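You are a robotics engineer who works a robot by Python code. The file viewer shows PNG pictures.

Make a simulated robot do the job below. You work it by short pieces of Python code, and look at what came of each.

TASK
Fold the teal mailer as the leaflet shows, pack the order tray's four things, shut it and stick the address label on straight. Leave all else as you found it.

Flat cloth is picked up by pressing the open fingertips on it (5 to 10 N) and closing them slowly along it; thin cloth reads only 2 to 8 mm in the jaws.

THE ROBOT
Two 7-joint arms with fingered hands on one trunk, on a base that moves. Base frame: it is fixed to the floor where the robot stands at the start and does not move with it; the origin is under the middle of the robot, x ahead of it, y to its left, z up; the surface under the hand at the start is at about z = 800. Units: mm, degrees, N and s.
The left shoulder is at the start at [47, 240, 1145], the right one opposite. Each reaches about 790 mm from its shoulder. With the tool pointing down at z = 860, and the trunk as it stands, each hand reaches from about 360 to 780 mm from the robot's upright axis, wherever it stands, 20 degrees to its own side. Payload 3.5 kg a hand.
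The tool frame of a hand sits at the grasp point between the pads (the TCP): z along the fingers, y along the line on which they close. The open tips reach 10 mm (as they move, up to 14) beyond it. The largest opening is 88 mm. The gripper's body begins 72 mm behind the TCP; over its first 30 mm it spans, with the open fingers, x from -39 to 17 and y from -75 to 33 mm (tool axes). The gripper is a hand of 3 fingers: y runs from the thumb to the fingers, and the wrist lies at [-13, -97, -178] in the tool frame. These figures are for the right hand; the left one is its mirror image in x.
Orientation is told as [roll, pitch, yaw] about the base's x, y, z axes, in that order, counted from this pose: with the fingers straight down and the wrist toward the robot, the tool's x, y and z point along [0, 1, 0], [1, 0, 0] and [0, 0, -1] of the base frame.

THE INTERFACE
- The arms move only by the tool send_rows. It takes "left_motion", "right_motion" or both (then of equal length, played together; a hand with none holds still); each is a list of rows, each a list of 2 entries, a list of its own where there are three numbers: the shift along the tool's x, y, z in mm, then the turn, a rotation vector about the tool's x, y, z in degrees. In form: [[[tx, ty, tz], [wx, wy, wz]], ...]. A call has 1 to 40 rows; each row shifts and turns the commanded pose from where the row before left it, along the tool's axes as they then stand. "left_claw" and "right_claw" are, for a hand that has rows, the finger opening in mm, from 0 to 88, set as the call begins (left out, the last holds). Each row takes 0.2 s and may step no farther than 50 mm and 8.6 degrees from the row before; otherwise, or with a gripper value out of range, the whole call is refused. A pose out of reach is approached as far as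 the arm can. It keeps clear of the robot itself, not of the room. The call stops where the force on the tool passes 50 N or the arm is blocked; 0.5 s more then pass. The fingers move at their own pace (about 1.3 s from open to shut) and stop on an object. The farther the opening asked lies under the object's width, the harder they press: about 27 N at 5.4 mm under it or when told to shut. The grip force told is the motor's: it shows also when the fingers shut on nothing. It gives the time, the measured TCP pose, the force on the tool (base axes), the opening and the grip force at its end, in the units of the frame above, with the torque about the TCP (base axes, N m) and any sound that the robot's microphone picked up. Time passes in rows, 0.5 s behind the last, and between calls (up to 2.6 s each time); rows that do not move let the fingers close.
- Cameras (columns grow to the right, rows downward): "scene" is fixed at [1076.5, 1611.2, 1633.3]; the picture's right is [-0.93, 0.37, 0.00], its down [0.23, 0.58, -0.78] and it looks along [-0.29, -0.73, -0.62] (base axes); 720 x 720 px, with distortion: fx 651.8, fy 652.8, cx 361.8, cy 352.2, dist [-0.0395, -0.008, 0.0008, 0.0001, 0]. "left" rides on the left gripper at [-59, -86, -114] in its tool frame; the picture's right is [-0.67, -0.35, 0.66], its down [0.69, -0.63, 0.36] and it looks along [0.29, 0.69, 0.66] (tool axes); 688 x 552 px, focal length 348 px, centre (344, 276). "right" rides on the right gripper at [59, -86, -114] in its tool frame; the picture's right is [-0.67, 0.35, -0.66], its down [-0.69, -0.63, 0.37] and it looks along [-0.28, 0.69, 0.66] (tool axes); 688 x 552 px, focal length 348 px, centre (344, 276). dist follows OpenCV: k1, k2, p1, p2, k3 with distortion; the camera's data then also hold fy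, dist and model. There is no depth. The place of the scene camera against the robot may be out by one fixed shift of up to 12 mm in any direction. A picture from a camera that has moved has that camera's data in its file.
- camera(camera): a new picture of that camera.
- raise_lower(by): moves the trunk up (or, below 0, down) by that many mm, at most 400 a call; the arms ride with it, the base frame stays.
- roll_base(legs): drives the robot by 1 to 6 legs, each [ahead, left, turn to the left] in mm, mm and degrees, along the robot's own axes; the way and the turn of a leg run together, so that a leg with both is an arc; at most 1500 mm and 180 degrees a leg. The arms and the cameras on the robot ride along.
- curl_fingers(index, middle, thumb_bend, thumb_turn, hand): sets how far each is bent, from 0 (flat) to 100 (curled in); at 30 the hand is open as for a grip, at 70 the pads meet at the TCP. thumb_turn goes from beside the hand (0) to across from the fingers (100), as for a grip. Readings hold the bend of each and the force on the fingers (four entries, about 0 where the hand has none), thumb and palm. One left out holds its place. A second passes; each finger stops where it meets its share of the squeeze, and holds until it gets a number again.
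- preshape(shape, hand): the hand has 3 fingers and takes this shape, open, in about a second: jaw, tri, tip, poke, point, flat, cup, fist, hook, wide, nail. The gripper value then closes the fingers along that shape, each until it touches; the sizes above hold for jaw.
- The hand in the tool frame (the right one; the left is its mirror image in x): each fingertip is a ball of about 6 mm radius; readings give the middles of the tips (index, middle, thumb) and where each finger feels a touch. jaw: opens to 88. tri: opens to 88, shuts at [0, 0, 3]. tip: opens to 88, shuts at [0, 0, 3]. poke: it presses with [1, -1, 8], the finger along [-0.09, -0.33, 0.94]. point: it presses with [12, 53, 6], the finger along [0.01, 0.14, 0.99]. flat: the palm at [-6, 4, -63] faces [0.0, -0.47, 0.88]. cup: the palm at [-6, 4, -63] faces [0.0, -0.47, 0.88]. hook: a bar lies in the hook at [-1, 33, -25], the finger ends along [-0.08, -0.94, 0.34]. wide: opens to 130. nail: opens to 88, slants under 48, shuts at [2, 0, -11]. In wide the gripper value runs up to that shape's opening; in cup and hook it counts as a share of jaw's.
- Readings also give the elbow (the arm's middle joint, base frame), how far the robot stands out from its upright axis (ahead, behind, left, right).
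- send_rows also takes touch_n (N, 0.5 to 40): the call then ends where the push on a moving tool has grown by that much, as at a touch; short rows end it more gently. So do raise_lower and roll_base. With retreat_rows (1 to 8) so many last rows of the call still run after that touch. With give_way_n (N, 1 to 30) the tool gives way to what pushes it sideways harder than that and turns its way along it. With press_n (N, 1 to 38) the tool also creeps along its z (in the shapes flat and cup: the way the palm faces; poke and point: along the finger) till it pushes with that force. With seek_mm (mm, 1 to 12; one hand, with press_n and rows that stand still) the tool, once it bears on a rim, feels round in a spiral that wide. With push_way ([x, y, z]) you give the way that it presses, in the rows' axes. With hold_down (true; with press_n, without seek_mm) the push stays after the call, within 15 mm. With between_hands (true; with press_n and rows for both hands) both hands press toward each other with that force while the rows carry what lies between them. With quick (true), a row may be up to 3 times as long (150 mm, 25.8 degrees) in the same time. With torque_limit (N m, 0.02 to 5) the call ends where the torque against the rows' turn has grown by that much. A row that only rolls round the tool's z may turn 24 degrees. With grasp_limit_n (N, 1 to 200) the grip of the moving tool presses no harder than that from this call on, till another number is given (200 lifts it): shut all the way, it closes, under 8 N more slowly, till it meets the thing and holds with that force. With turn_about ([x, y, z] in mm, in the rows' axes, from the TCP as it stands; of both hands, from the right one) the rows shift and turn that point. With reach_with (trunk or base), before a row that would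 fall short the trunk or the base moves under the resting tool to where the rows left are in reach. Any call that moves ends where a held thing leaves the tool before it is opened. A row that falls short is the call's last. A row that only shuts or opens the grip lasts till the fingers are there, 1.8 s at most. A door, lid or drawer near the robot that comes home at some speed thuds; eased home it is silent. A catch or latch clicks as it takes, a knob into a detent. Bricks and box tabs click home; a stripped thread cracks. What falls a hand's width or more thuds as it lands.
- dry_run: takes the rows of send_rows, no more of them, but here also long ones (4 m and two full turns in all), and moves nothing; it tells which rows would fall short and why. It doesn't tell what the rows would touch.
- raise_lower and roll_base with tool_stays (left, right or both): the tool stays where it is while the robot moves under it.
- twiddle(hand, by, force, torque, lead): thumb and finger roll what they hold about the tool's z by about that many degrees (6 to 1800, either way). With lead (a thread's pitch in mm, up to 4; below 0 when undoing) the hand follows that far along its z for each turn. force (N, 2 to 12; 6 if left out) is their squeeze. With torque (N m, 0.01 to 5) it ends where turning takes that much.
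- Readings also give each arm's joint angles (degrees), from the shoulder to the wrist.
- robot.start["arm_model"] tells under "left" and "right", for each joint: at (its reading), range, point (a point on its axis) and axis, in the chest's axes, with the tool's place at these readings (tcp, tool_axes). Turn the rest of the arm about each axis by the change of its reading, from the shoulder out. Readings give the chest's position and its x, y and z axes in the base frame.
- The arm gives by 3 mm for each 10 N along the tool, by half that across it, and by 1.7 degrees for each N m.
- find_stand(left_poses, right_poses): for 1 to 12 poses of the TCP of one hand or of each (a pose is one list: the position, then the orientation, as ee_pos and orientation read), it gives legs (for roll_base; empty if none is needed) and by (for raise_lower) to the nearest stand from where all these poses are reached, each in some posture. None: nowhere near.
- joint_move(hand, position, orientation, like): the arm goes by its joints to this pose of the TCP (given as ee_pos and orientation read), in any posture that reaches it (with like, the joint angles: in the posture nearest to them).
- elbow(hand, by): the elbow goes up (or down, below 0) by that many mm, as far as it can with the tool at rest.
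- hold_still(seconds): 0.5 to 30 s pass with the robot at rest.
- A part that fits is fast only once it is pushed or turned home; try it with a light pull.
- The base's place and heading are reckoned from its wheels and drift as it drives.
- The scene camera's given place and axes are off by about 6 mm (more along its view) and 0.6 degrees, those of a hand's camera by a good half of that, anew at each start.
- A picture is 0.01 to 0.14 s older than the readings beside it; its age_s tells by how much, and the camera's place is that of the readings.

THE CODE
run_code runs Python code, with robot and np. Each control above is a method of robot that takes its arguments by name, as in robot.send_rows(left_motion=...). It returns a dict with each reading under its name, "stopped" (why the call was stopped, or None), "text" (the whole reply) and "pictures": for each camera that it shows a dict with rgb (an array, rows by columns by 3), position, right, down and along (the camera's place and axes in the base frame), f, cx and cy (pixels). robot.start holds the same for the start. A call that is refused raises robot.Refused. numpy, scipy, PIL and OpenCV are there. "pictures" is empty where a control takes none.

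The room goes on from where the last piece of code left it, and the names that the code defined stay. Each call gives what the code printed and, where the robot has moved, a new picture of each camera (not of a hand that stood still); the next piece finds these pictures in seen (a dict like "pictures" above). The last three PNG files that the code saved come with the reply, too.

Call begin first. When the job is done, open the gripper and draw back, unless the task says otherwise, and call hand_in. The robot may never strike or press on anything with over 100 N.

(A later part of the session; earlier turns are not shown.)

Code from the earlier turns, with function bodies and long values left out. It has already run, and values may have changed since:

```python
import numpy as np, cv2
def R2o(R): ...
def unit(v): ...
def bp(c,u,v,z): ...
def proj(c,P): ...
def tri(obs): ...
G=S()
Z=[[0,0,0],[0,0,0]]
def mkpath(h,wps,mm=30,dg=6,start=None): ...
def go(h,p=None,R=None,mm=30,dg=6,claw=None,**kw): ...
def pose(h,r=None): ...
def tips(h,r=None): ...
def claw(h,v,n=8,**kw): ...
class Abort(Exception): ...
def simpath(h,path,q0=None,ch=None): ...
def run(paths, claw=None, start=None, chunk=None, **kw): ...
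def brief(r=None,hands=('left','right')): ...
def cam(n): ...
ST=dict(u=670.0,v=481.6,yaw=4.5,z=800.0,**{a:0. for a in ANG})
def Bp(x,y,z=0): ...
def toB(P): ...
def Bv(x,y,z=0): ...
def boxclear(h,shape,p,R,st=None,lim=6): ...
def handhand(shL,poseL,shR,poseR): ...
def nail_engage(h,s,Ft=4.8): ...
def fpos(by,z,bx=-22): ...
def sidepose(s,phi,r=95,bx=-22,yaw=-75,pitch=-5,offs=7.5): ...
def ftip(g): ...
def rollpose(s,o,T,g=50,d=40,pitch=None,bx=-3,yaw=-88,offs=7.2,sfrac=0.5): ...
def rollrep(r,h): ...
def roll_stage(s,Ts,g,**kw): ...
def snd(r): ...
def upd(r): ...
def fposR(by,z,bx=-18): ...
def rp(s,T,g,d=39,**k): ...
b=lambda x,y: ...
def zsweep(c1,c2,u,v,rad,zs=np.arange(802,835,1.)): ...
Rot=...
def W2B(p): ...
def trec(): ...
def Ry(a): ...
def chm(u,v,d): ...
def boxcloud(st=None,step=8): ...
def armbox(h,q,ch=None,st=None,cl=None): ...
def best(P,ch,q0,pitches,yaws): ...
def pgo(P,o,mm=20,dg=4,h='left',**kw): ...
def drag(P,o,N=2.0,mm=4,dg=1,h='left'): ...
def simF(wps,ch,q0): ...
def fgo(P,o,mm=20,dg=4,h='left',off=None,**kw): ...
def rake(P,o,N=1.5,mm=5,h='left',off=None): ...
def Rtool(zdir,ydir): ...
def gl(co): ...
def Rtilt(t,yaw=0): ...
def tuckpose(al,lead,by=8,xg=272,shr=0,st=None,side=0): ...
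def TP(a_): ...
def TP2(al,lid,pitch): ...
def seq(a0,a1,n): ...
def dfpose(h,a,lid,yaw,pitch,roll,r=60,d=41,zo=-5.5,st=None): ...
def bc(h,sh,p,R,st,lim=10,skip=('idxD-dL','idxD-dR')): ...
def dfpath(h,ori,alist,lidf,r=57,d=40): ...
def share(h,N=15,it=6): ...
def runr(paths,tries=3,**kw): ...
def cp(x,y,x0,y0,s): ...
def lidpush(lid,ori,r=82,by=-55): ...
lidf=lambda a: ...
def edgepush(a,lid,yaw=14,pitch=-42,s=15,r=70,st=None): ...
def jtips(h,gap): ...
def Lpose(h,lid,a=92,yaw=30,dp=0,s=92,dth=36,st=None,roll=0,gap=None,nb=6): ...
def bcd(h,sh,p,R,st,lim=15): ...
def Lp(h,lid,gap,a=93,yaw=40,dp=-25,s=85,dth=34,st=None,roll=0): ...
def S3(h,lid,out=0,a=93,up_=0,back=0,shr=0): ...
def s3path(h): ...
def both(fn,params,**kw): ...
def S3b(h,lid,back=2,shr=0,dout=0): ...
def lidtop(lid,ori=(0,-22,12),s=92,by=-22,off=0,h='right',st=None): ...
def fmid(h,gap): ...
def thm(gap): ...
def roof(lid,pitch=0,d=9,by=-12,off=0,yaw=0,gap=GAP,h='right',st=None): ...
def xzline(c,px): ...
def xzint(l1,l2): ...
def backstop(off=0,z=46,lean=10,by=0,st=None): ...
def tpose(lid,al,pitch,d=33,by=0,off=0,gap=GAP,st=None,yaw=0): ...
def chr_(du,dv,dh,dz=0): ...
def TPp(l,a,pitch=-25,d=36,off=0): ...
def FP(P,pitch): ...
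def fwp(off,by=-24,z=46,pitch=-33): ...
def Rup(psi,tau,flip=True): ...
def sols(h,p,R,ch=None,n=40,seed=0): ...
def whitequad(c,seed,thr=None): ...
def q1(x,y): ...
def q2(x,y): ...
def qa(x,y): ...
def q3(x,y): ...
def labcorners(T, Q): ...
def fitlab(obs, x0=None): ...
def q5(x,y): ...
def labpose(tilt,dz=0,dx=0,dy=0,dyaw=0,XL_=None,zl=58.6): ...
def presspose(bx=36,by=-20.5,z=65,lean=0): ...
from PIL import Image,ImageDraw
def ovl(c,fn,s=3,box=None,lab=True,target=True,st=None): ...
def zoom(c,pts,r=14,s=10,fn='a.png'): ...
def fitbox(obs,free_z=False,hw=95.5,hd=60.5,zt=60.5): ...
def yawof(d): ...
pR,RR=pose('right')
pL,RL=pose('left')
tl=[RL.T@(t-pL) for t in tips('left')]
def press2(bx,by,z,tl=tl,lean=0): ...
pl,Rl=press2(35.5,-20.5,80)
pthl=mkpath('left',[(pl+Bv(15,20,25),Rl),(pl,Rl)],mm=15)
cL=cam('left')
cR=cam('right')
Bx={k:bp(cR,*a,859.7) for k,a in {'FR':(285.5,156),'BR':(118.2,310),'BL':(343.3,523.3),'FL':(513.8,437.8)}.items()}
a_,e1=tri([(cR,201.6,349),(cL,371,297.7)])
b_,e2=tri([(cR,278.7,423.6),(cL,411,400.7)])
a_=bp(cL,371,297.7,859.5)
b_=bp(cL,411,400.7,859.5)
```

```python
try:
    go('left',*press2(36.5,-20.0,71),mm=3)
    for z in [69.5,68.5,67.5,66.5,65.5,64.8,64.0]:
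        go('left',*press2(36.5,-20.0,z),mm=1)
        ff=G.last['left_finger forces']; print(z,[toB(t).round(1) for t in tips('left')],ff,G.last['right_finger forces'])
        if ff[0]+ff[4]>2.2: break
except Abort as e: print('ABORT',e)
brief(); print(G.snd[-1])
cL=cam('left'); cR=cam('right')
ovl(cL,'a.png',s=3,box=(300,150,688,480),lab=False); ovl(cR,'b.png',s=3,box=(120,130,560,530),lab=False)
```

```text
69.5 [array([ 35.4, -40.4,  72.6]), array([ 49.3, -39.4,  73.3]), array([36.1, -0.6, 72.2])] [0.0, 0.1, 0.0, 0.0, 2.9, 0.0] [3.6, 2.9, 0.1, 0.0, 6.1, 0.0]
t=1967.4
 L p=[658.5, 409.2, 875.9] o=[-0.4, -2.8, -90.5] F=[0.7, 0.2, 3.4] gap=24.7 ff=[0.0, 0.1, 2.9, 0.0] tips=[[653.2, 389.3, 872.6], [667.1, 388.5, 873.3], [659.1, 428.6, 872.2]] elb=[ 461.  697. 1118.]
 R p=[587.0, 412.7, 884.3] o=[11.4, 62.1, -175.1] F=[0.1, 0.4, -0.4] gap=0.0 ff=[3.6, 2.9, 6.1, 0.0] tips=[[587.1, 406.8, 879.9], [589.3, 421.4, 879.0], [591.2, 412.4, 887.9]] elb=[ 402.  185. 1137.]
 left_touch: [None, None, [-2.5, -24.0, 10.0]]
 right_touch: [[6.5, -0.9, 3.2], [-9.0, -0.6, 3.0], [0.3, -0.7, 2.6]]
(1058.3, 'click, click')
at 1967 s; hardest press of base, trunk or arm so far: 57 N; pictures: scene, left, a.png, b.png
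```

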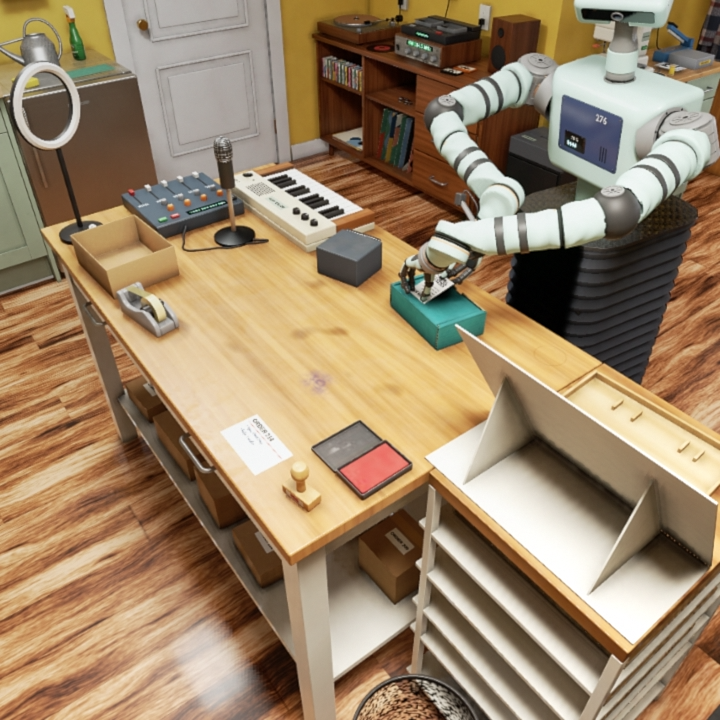

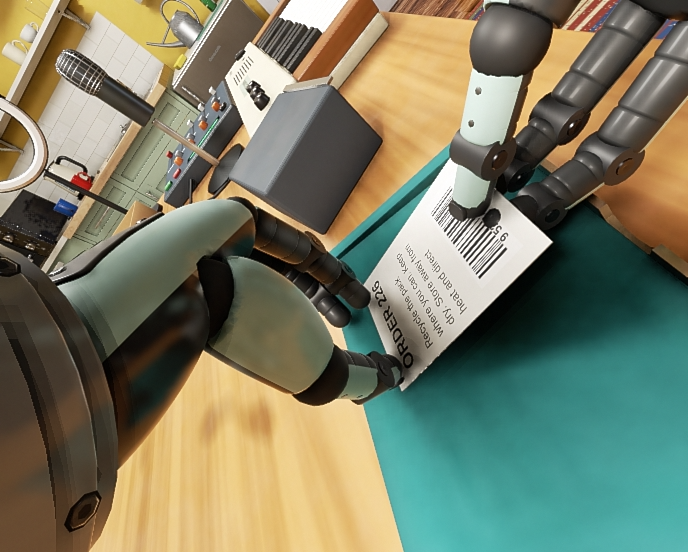

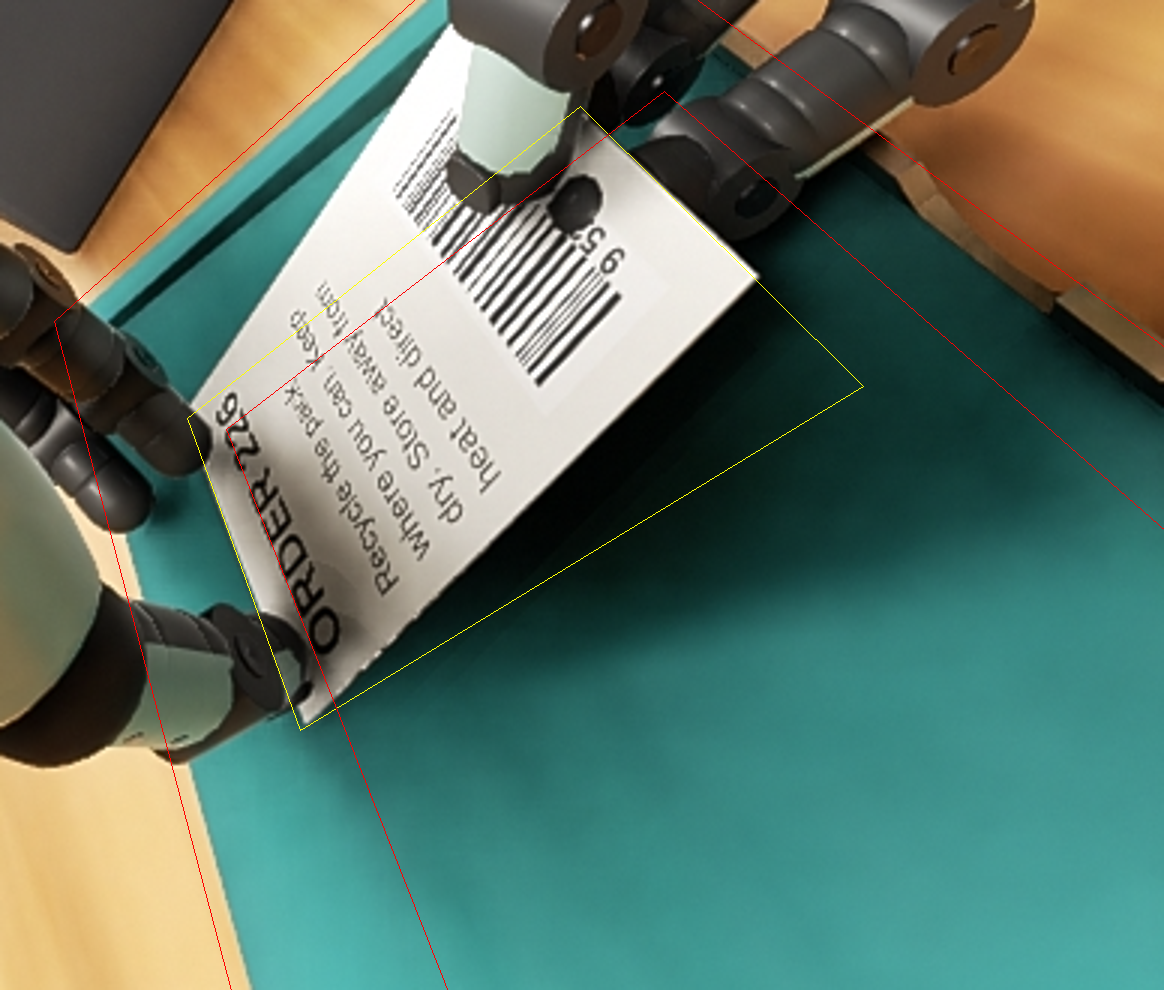

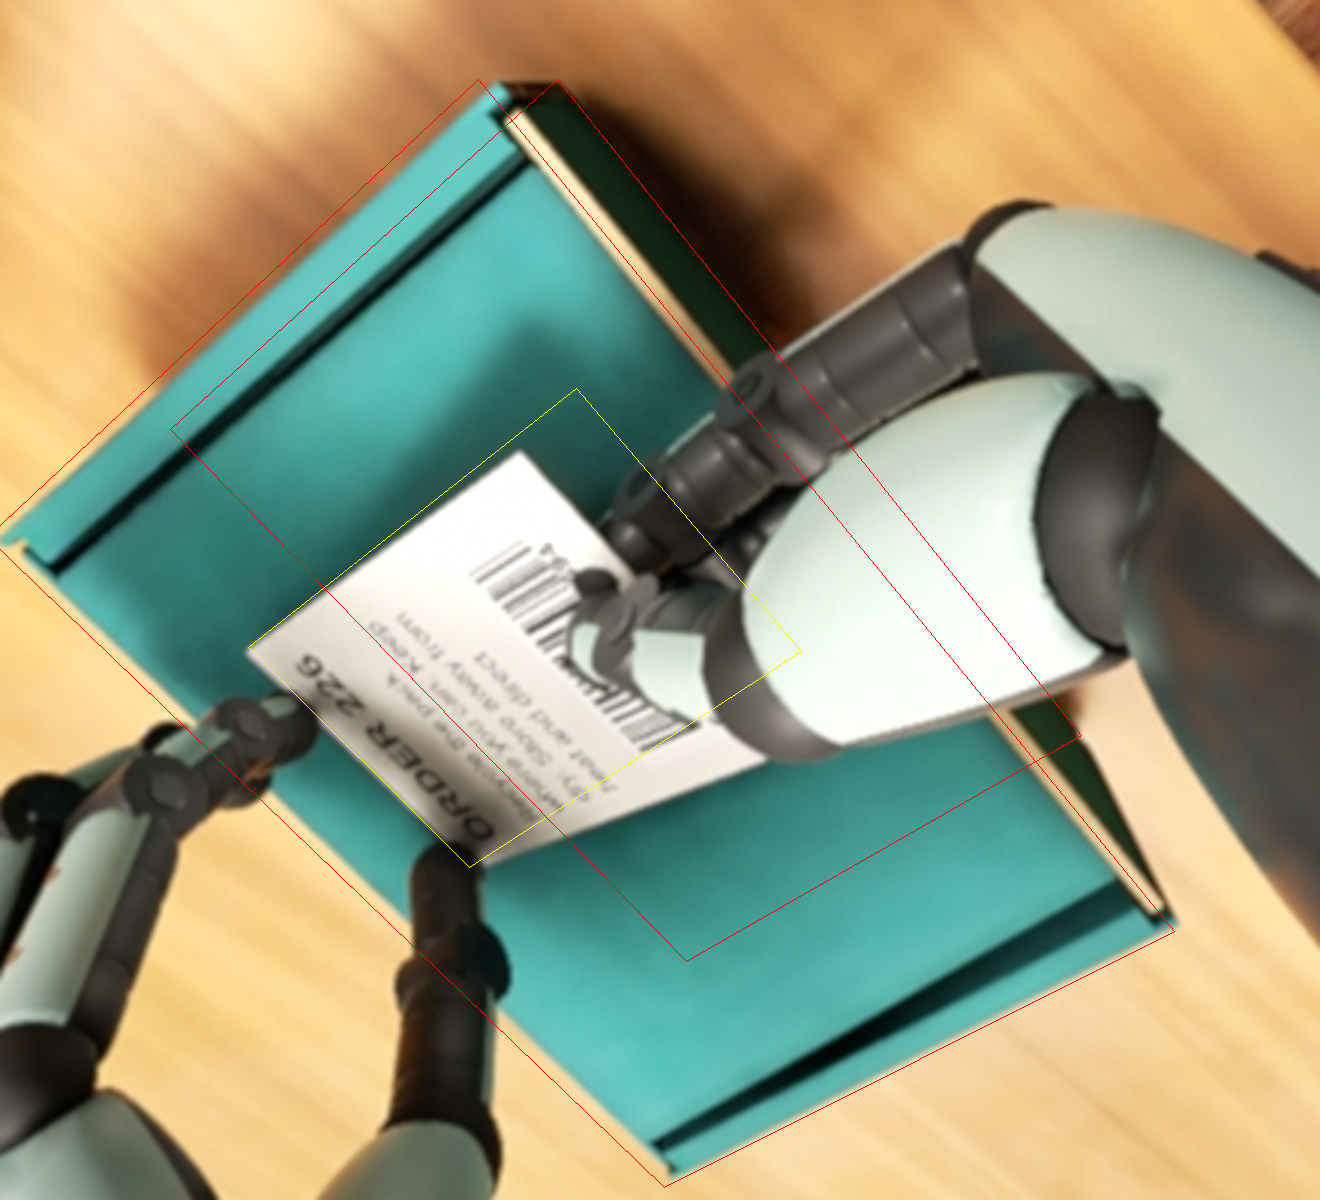

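```python
pL,RL=pose('left'); th_=tips('left')[2]
for k,ang in enumerate([1.5,3,4.5,6,7.5]):
    Q=Rot.from_rotvec(np.radians(ang)*Bv(1,0,0)).as_matrix()
    try: runr({'left':[(th_+Q@(pL-th_)+np.array([0,0,0.0]),Q@RL)]*2})
    except Abort as e: print('ABORT',e); break
    ff=G.last['left_finger forces']; print(ang,[toB(t).round(1) for t in tips('left')],ff)
    if ff[0]>0.7: break
brief()
cL=cam('left'); cR=cam('right')
ovl(cL,'a.png',s=3,box=(300,150,688,480),lab=False); ovl(cR,'b.png',s=3,box=(120,130,560,530),lab=False)
```

```text
1.5 [array([ 36.7, -40.3,  68.9]), array([ 50.6, -39.4,  69.6]), array([37.6, -0.5, 69.6])] [0.1, 0.1, 0.1, 0.0, 1.6, 0.0]
3 [array([ 35.9, -40.2,  69.8]), array([ 49.8, -39.3,  70.6]), array([35.9,  0.4, 71.8])] [0.1, 0.0, 0.0, 0.0, 0.0, 0.0]
4.5 [array([ 34.3, -41. ,  70.6]), array([ 48.2, -39.9,  69.9]), array([34.3, -0.2, 71.9])] [0.0, 0.0, 0.1, 0.0, 0.0, 0.1]
6 [array([ 34.4, -40.3,  69.2]), array([ 47.8, -39.3,  70.1]), array([33.5,  0.2, 73.4])] [1.2, 0.1, 0.1, 0.0, 0.0, 0.1]
t=1970.5
 L p=[656.9, 409.1, 874.7] o=[0.2, 3.3, -90.1] F=[-0.6, 0.2, 1.7] gap=26.3 ff=[1.2, 0.1, 0.0, 0.1] tips=[[652.3, 389.5, 869.2], [665.7, 388.8, 870.1], [656.6, 429.8, 873.4]] elb=[ 463.  686. 1132.]
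 R p=[587.1, 412.5, 884.4] o=[11.4, 62.1, -175.1] F=[0.4, -0.2, -0.1] gap=0.0 ff=[3.6, 2.8, 6.3, 0.0] tips=[[587.1, 406.5, 880.0], [589.4, 421.2, 879.1], [591.2, 412.2, 888.0]] elb=[ 402.  185. 1137.]
 left_touch: [[-7.9, 20.4, 10.4], None, None]
 right_touch: [[6.3, -0.1, 3.7], [-9.1, -0.8, 2.7], [-0.2, -1.2, 2.9]]
at 1970 s; hardest press of base, trunk or arm so far: 57 N; pictures: scene, left, a.png, b.png
```

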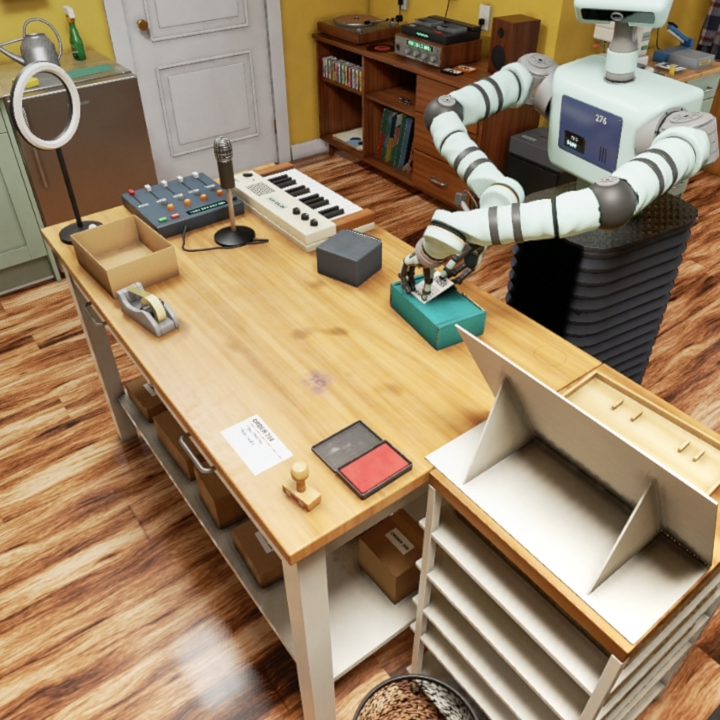

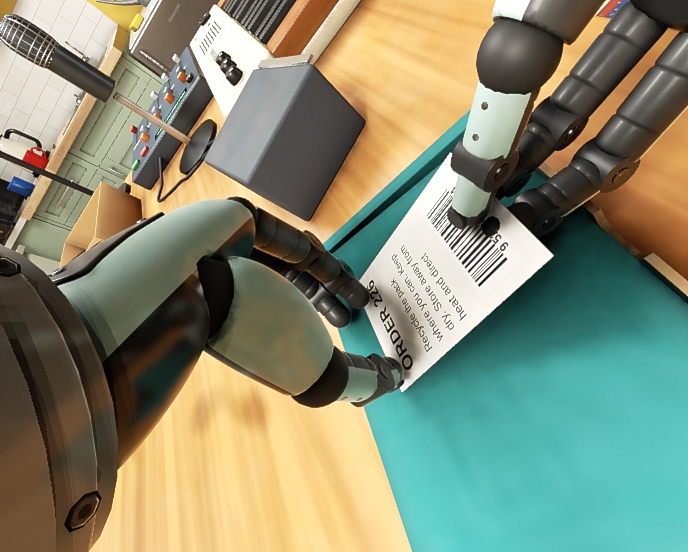

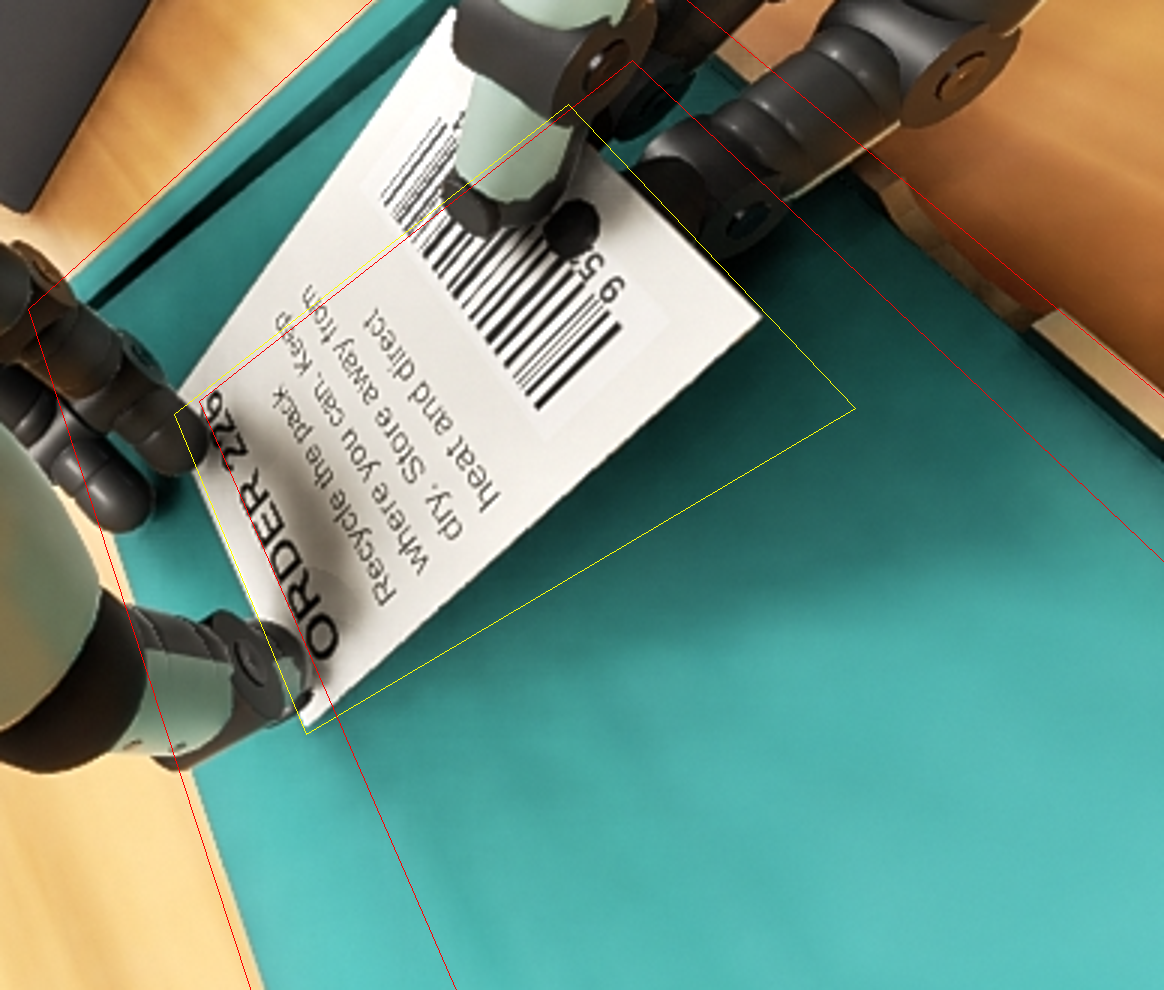

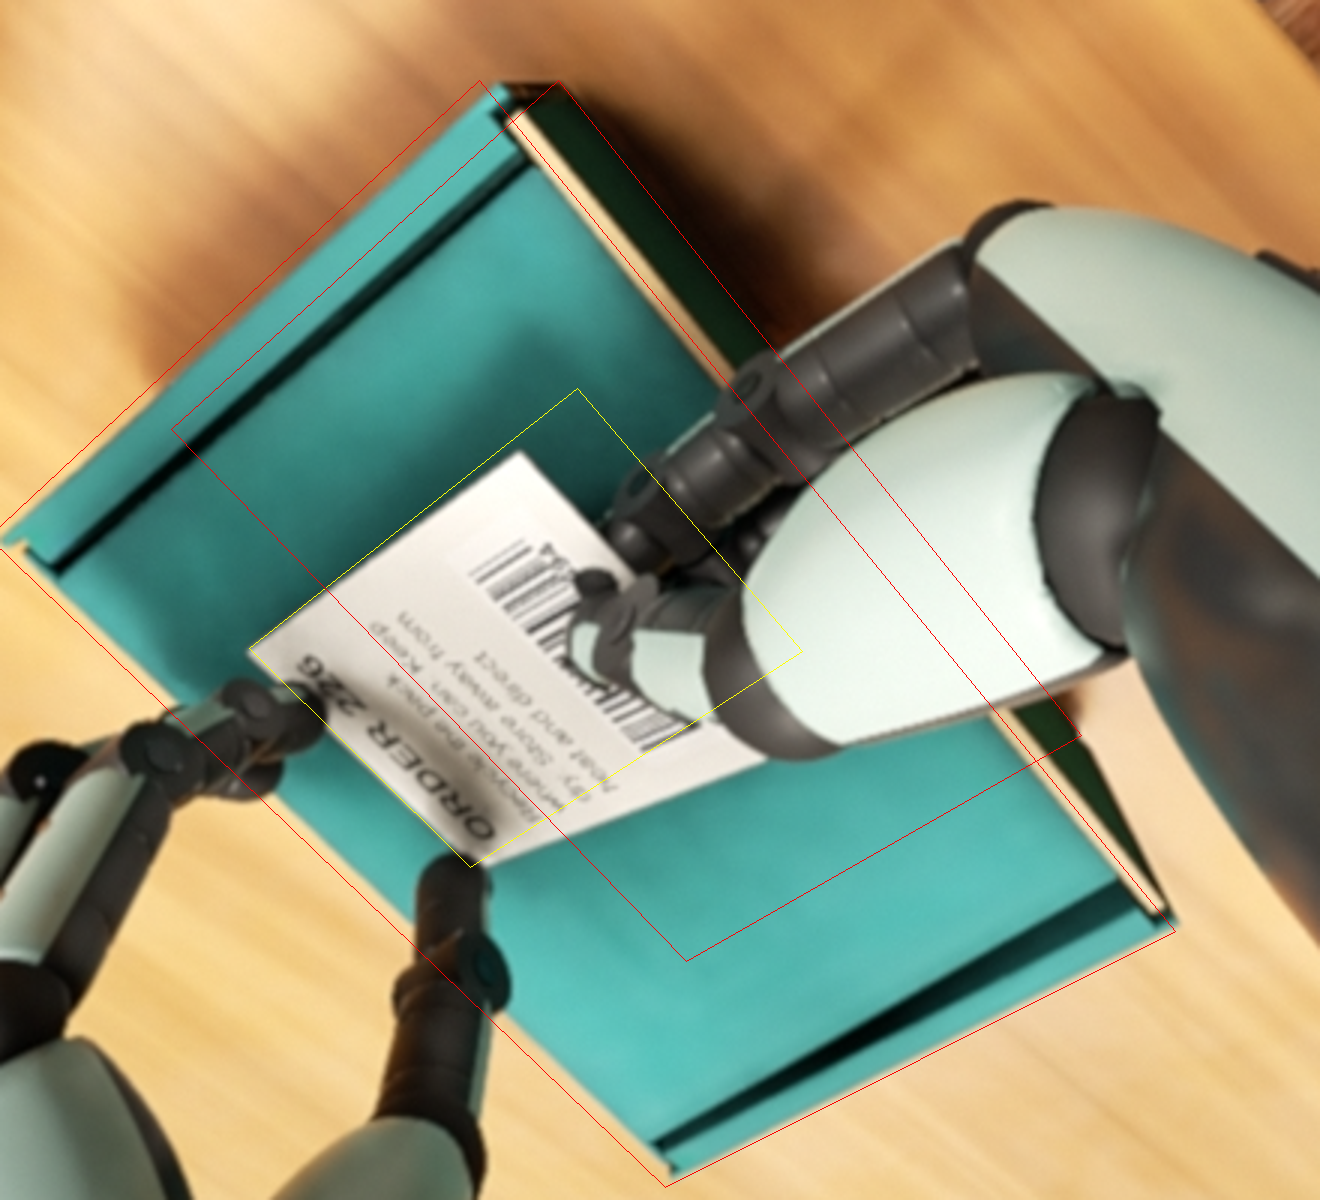

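```python
pL,RL=pose('left'); ti_=tips('left')[0]
Q=Rot.from_rotvec(np.radians(-3.8)*Bv(1,0,0)).as_matrix()
try:
    runr({'left':mkpath('left',[(ti_+Q@(pL-ti_),Q@RL)],mm=1,dg=1.3)})
except Abort as e: print('ABORT',e)
print([toB(t).round(1) for t in tips('left')],G.last['left_finger forces'])
p_,R_=pose('left')
upd(robot.send_rows(left_motion=[Z]*6,press_n=5,hold_down=True,push_way=[float(x) for x in R_.T@np.array([0,0,-1.])]))
brief(); print([toB(t).round(1) for t in tips('left')])
cL=cam('left'); cR=cam('right')
ovl(cL,'a.png',s=3,box=(300,150,688,480),lab=False)
```

```text
[array([ 36. , -39.8,  70. ]), array([ 48.9, -38.8,  69.4]), array([34.5,  0.8, 70.2])] [0.0, 0.0, 0.0, 0.0, 1.7, 0.1]
t=1972.8
 L p=[658.2, 409.9, 872.6] o=[-0.1, -0.3, -90.0] F=[0.4, 0.7, 4.2] gap=26.8 ff=[1.2, 0.0, 3.0, 0.0] tips=[[653.3, 389.9, 869.9], [667.0, 389.4, 869.2], [657.8, 430.5, 870.0]] elb=[ 460.  693. 1125.]
 R p=[587.0, 412.8, 884.3] o=[11.5, 62.1, -175.1] F=[0.7, -0.4, -1.0] gap=0.0 ff=[3.7, 2.9, 6.1, 0.0] tips=[[587.0, 406.8, 879.9], [589.3, 421.4, 879.0], [591.1, 412.4, 887.9]] elb=[ 402.  185. 1137.]
 left_mean force: [0.68, 0.34, 4.41]
 left_still pressing with: 5
 left_touch: [[-7.3, 20.4, 10.3], None, [-2.5, -24.0, 9.7]]
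 right_mean force: [-0.08, -0.22, -0.52]
 right_touch: [[5.6, -0.1, 3.5], [-9.5, -1.6, 3.0], [0.0, -1.6, 2.8]]
[array([ 35.4, -39.8,  69.9]), array([ 49. , -38.5,  69.2]), array([34.6,  1. , 70. ])]
at 1973 s; hardest press of base, trunk or arm so far: 57 N; pictures: scene, left, a.png
```

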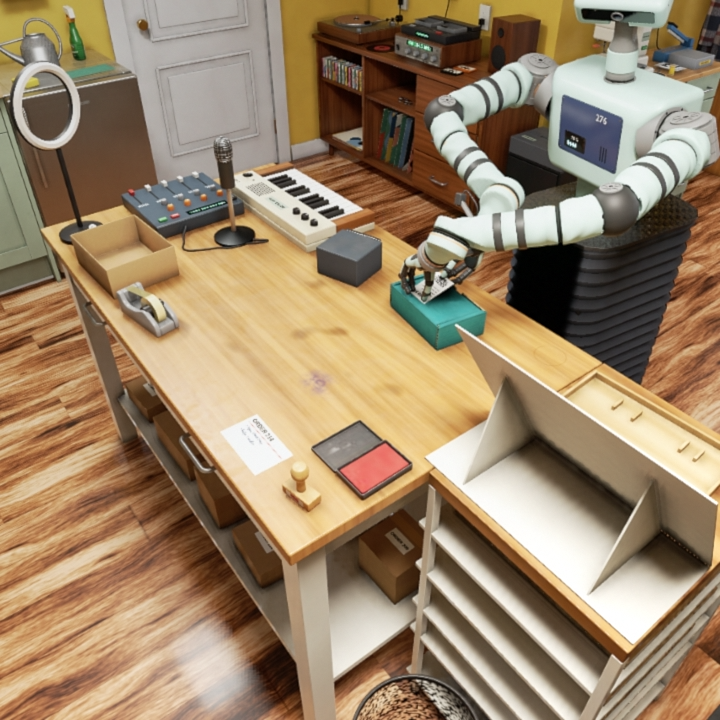

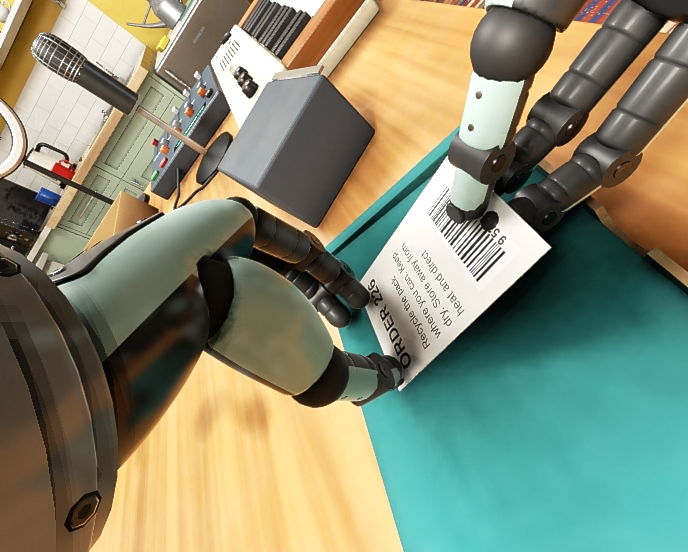

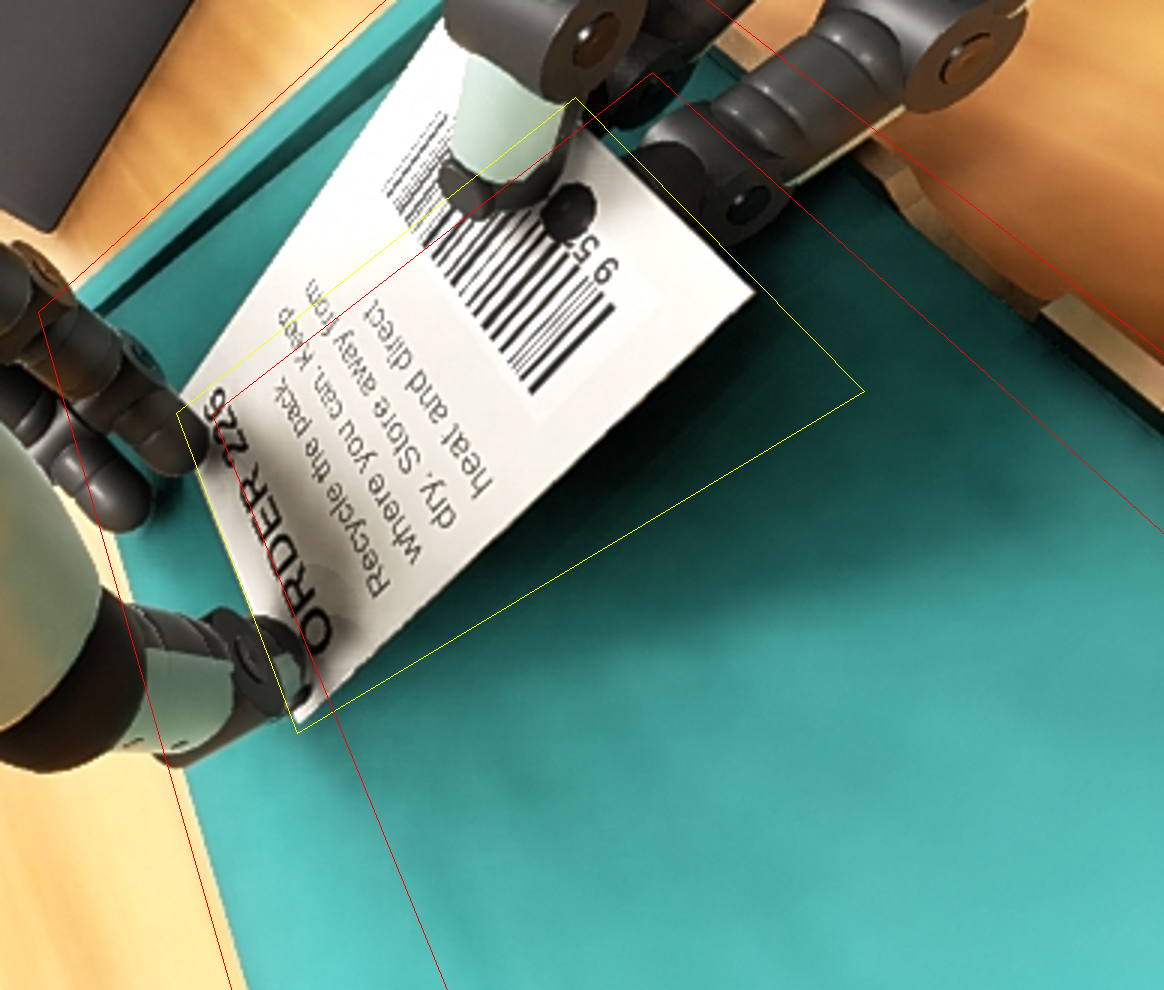

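```python
pR,RR=pose('right')
print(boxclear('right','jaw10',pR,RR,ST,12),'|',boxclear('right','jaw10',pR+Bv(-15,0,1),RR,ST,12),'|',boxclear('right','jaw10',pR+Bv(-28,0,4),RR,ST,12))
try:
    claw('right',10,n=5); brief()
    c1_=cam('left'); ovl(c1_,'c.png',s=3,box=(300,150,688,480),lab=False)
    runr({'right':mkpath('right',[(pR+Bv(-15,0,1),RR),(pR+Bv(-30,0,5),RR)],mm=2)})
except Abort as e: print('ABORT',e)
upd(robot.hold_still(seconds=1)); brief(); print([toB(t).round(1) for t in tips('left')],G.snd[-1])
cL=cam('left'); cR=cam('right')
ovl(cL,'a.png',s=3,box=(300,150,688,480),lab=False); ovl(cR,'b.png',s=3,box=(80,160,520,552),lab=False)
```

```text
midM-F:8i midP-F:10o midD-F:12i midM-lid:10o midD-lid:10o idxD-lid:12o midM-tuck:11o midD-tuck:12i | midM-F:9o midD-F:9i midD-lid:12o | 
t=1975.1
 L p=[658.9, 410.0, 871.3] o=[-0.2, -0.5, -90.1] F=[0.6, 0.2, 5.2] gap=31.2 ff=[3.2, 0.0, 1.3, 0.1] tips=[[653.9, 388.3, 868.1], [667.4, 390.2, 868.6], [659.1, 432.6, 869.0]] elb=[ 462.  694. 1124.]
 R p=[586.8, 412.8, 884.6] o=[11.4, 62.1, -175.2] F=[-0.1, -1.5, 1.0] gap=11.9 ff=[0.4, 1.8, 0.1, 0.1] tips=[[584.2, 407.1, 874.0], [584.7, 420.9, 873.1], [594.1, 413.3, 894.0]] elb=[ 402.  185. 1137.]
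 left_mean force: [1.0, 0.6, 4.41]
 left_still pressing with: 5
 left_touch: [[-7.9, 24.0, 10.2], None, [-2.7, -25.6, 9.9]]
 right_mean force: [-0.11, -0.1, 0.33]
 right_touch: [[4.3, 6.0, 1.7], [-9.5, 34.4, -12.3], None]
t=1979.8
 L p=[659.1, 409.1, 870.9] o=[-0.1, -0.4, -90.2] F=[0.1, 0.6, 3.9] gap=30.0 ff=[0.0, 2.0, 2.5, 0.0] tips=[[653.6, 388.6, 868.0], [668.0, 389.7, 867.9], [658.7, 429.9, 869.5]] elb=[ 461.  693. 1122.]
 R p=[557.8, 416.6, 889.2] o=[11.4, 62.1, -175.1] F=[0.2, -0.1, 0.4] gap=10.3 ff=[0.0, 0.0, 0.1, 0.0] tips=[[556.1, 411.0, 878.2], [557.4, 424.9, 876.8], [565.2, 417.1, 898.6]] elb=[ 405.  183. 1146.]
 left_mean force: [-0.25, 0.39, 5.07]
 left_still pressing with: 5
 left_touch: [None, [13.6, 19.2, 10.2], [-2.7, -24.9, 10.3]]
 right_mean force: [-0.16, -0.01, 0.08]
[array([ 35.9, -41. ,  68. ]), array([ 50. , -38.1,  67.9]), array([35.6,  0.6, 69.5])] (1058.3, 'click, click')
at 1980 s; hardest press of base, trunk or arm so far: 57 N; pictures: scene, right, left, c.png, a.png, b.png
```

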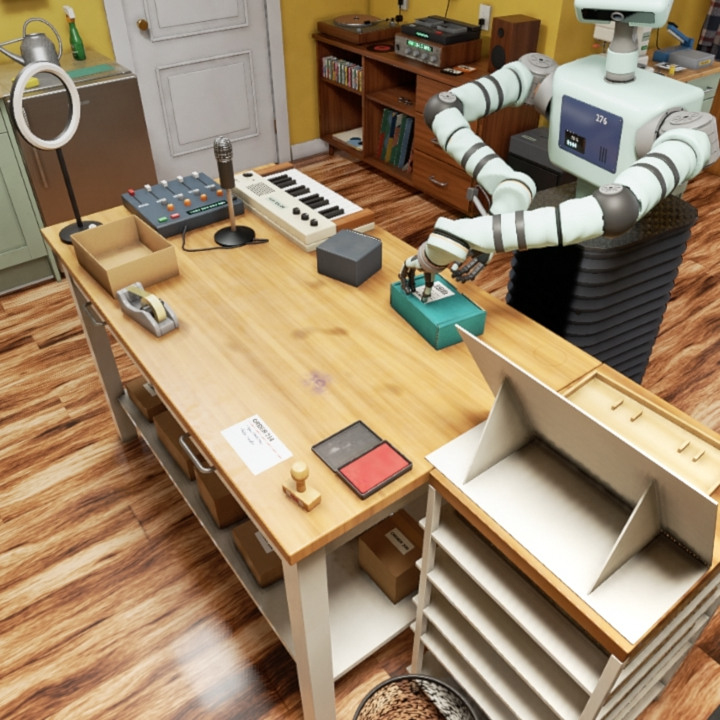

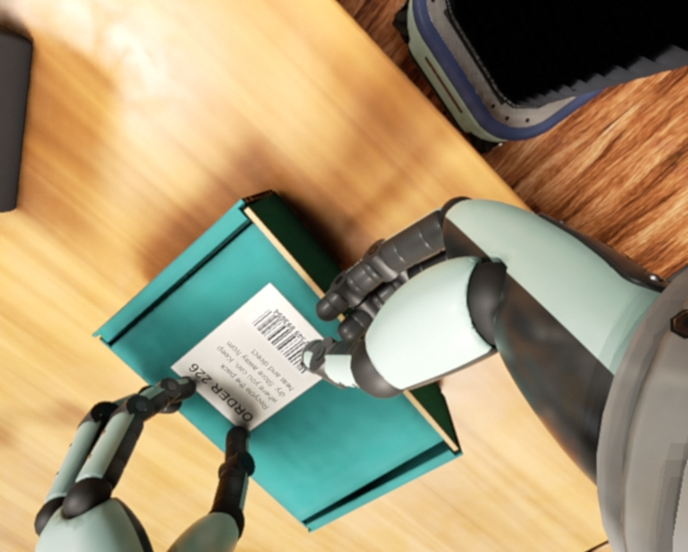

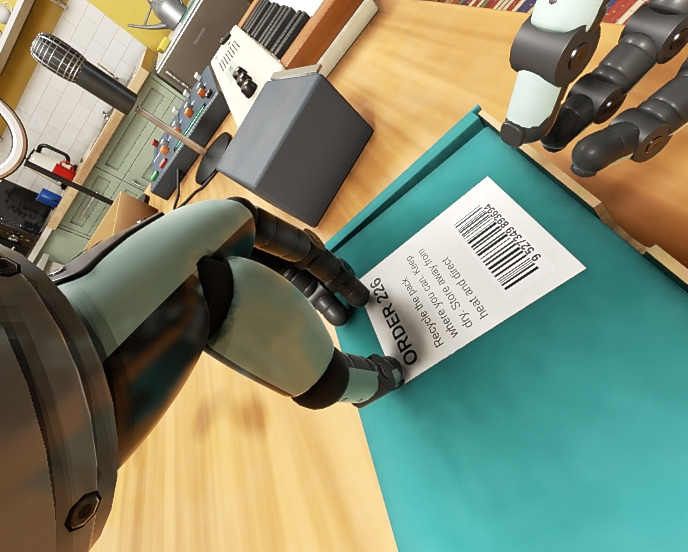

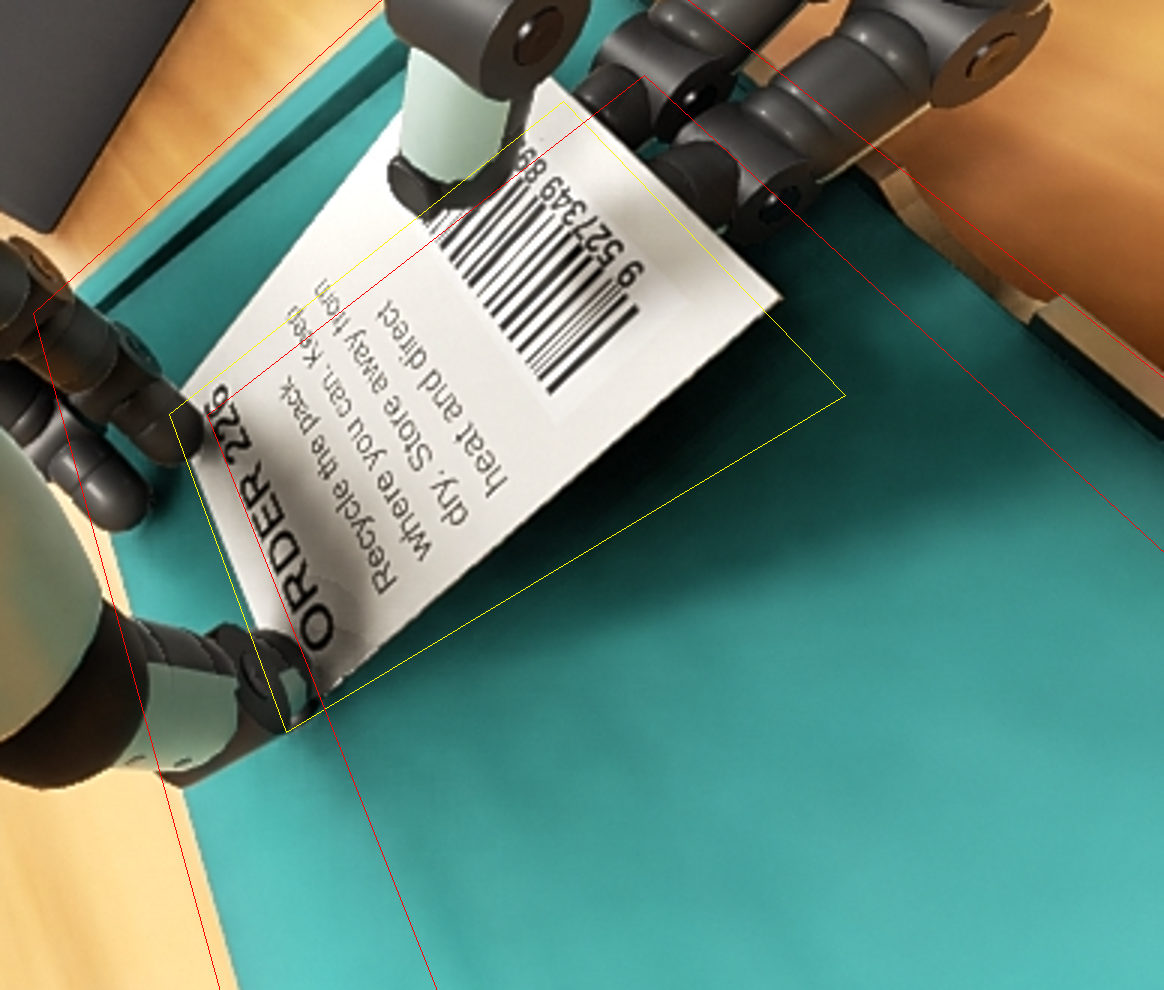

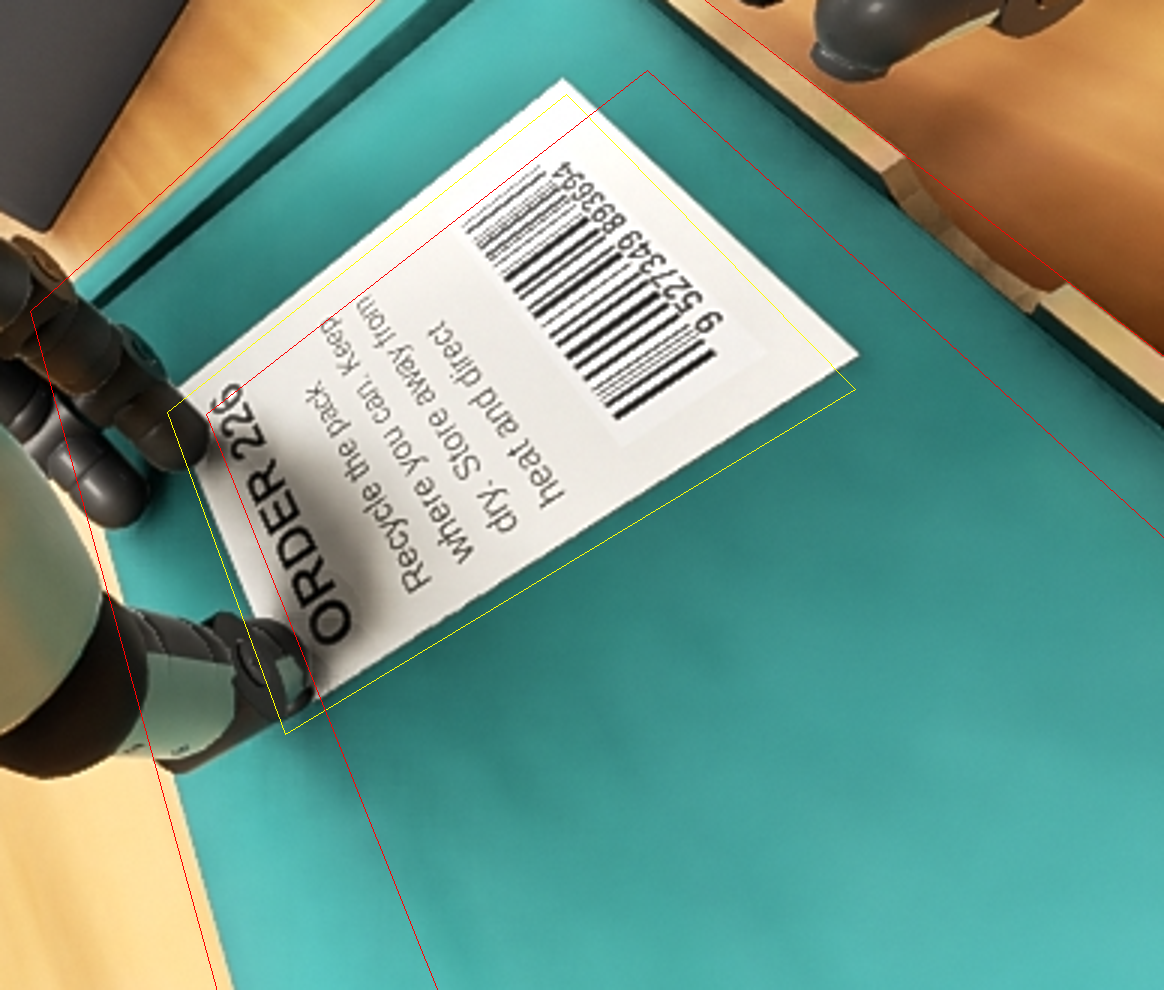

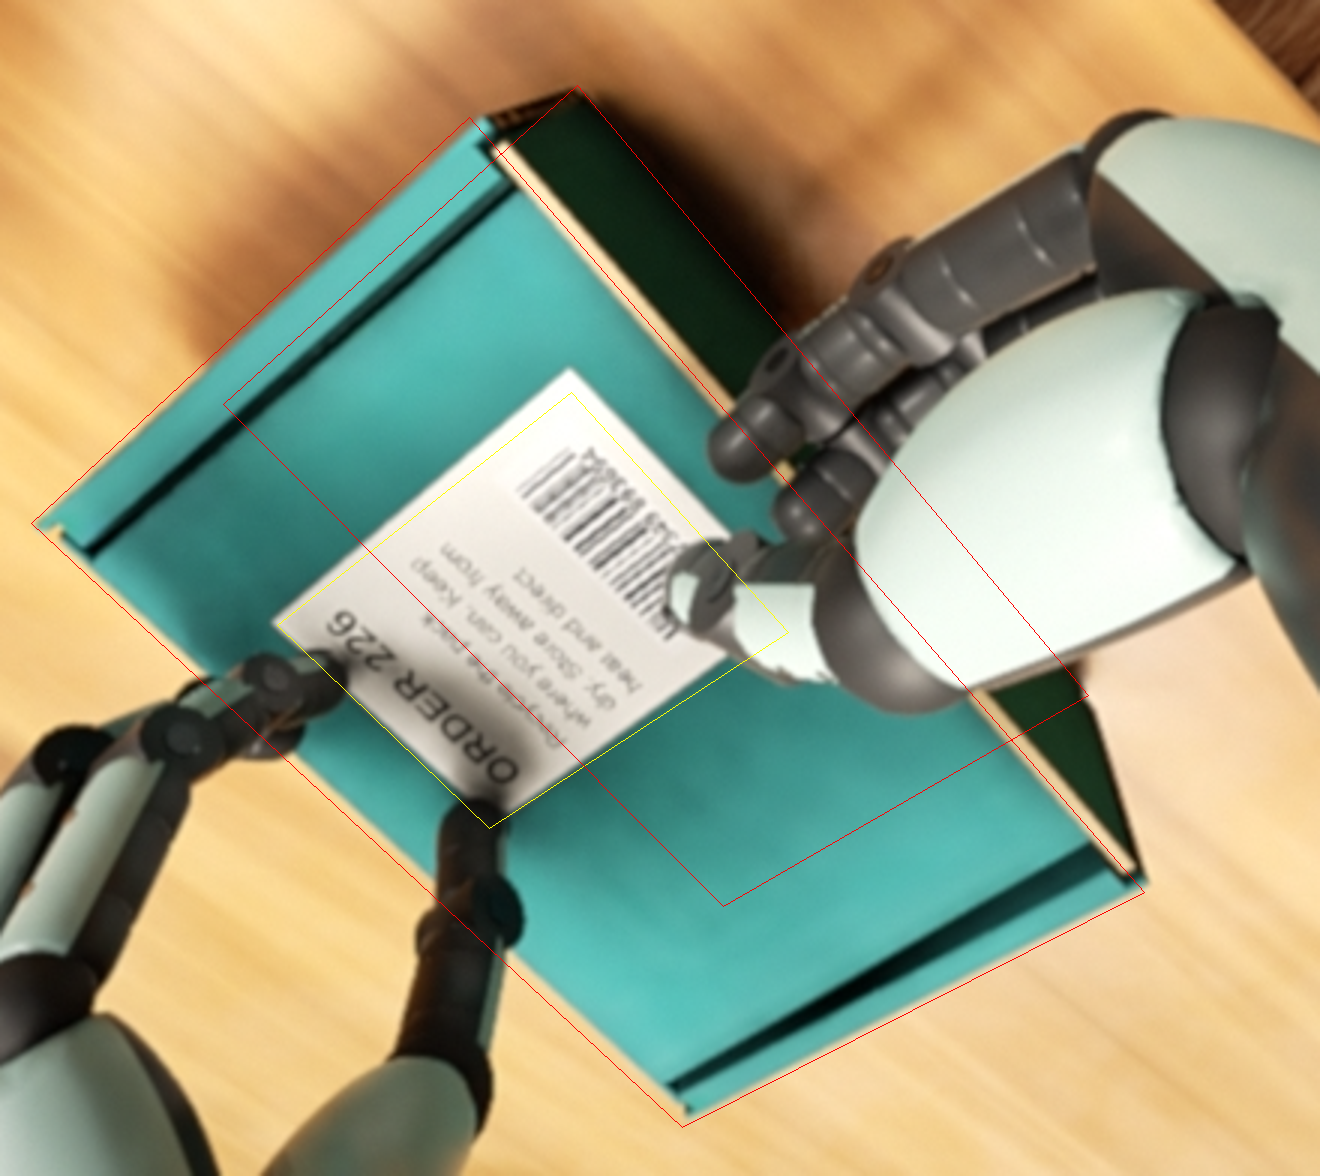

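```python
pL,RL=pose('left'); pR,RR=pose('right')
try:
    runr({'left':mkpath('left',[(pL+np.array([0,0,10.]),RL)],mm=3)})
    runr({'right':mkpath('right',[(pR+Bv(-25,-10,30),RR)],mm=10)})
    runr({'left':mkpath('left',[(Bp(50,10,120),RL)],mm=12)})
except Abort as e: print('ABORT',e)
upd(robot.hold_still(seconds=0.5))
cL=cam('left'); cR=cam('right')
def lidview(c,fn=None,z=59.0,s=6):
    O=Bp(70,105,z); im=None
    xs=np.arange(0,210,1/s); ys=np.arange(0,140,1/s); X,Y=np.meshgrid(xs+0.5/s,ys+0.5/s)
    P=O+X[...,None]*Bv(0,-1,0)+Y[...,None]*Bv(-1,0,0)
    d=P-np.array(c['position']); r_,dn,al=[np.array(c[k]) for k in ('right','down','along')]
    U=c['cx']+c['f']*(d@r_)/(d@al); V=c['cy']+c['f']*(d@dn)/(d@al)
    q=np.array(proj(c,P[0,0])).ravel()[:2]; U+=q[0]-U[0,0]; V+=q[1]-V[0,0]
    import cv2
    im=cv2.remap(c['rgb'],U.astype(np.float32),V.astype(np.float32),cv2.INTER_CUBIC)
    if fn: Image.fromarray(im).save(fn)
    return im
LV1=lidview(cL,'a.png'); LV2=lidview(cR,'b.png')
```

```text
at 1984 s; hardest press of base, trunk or arm so far: 57 N; pictures: scene, right, left, a.png, b.png
```

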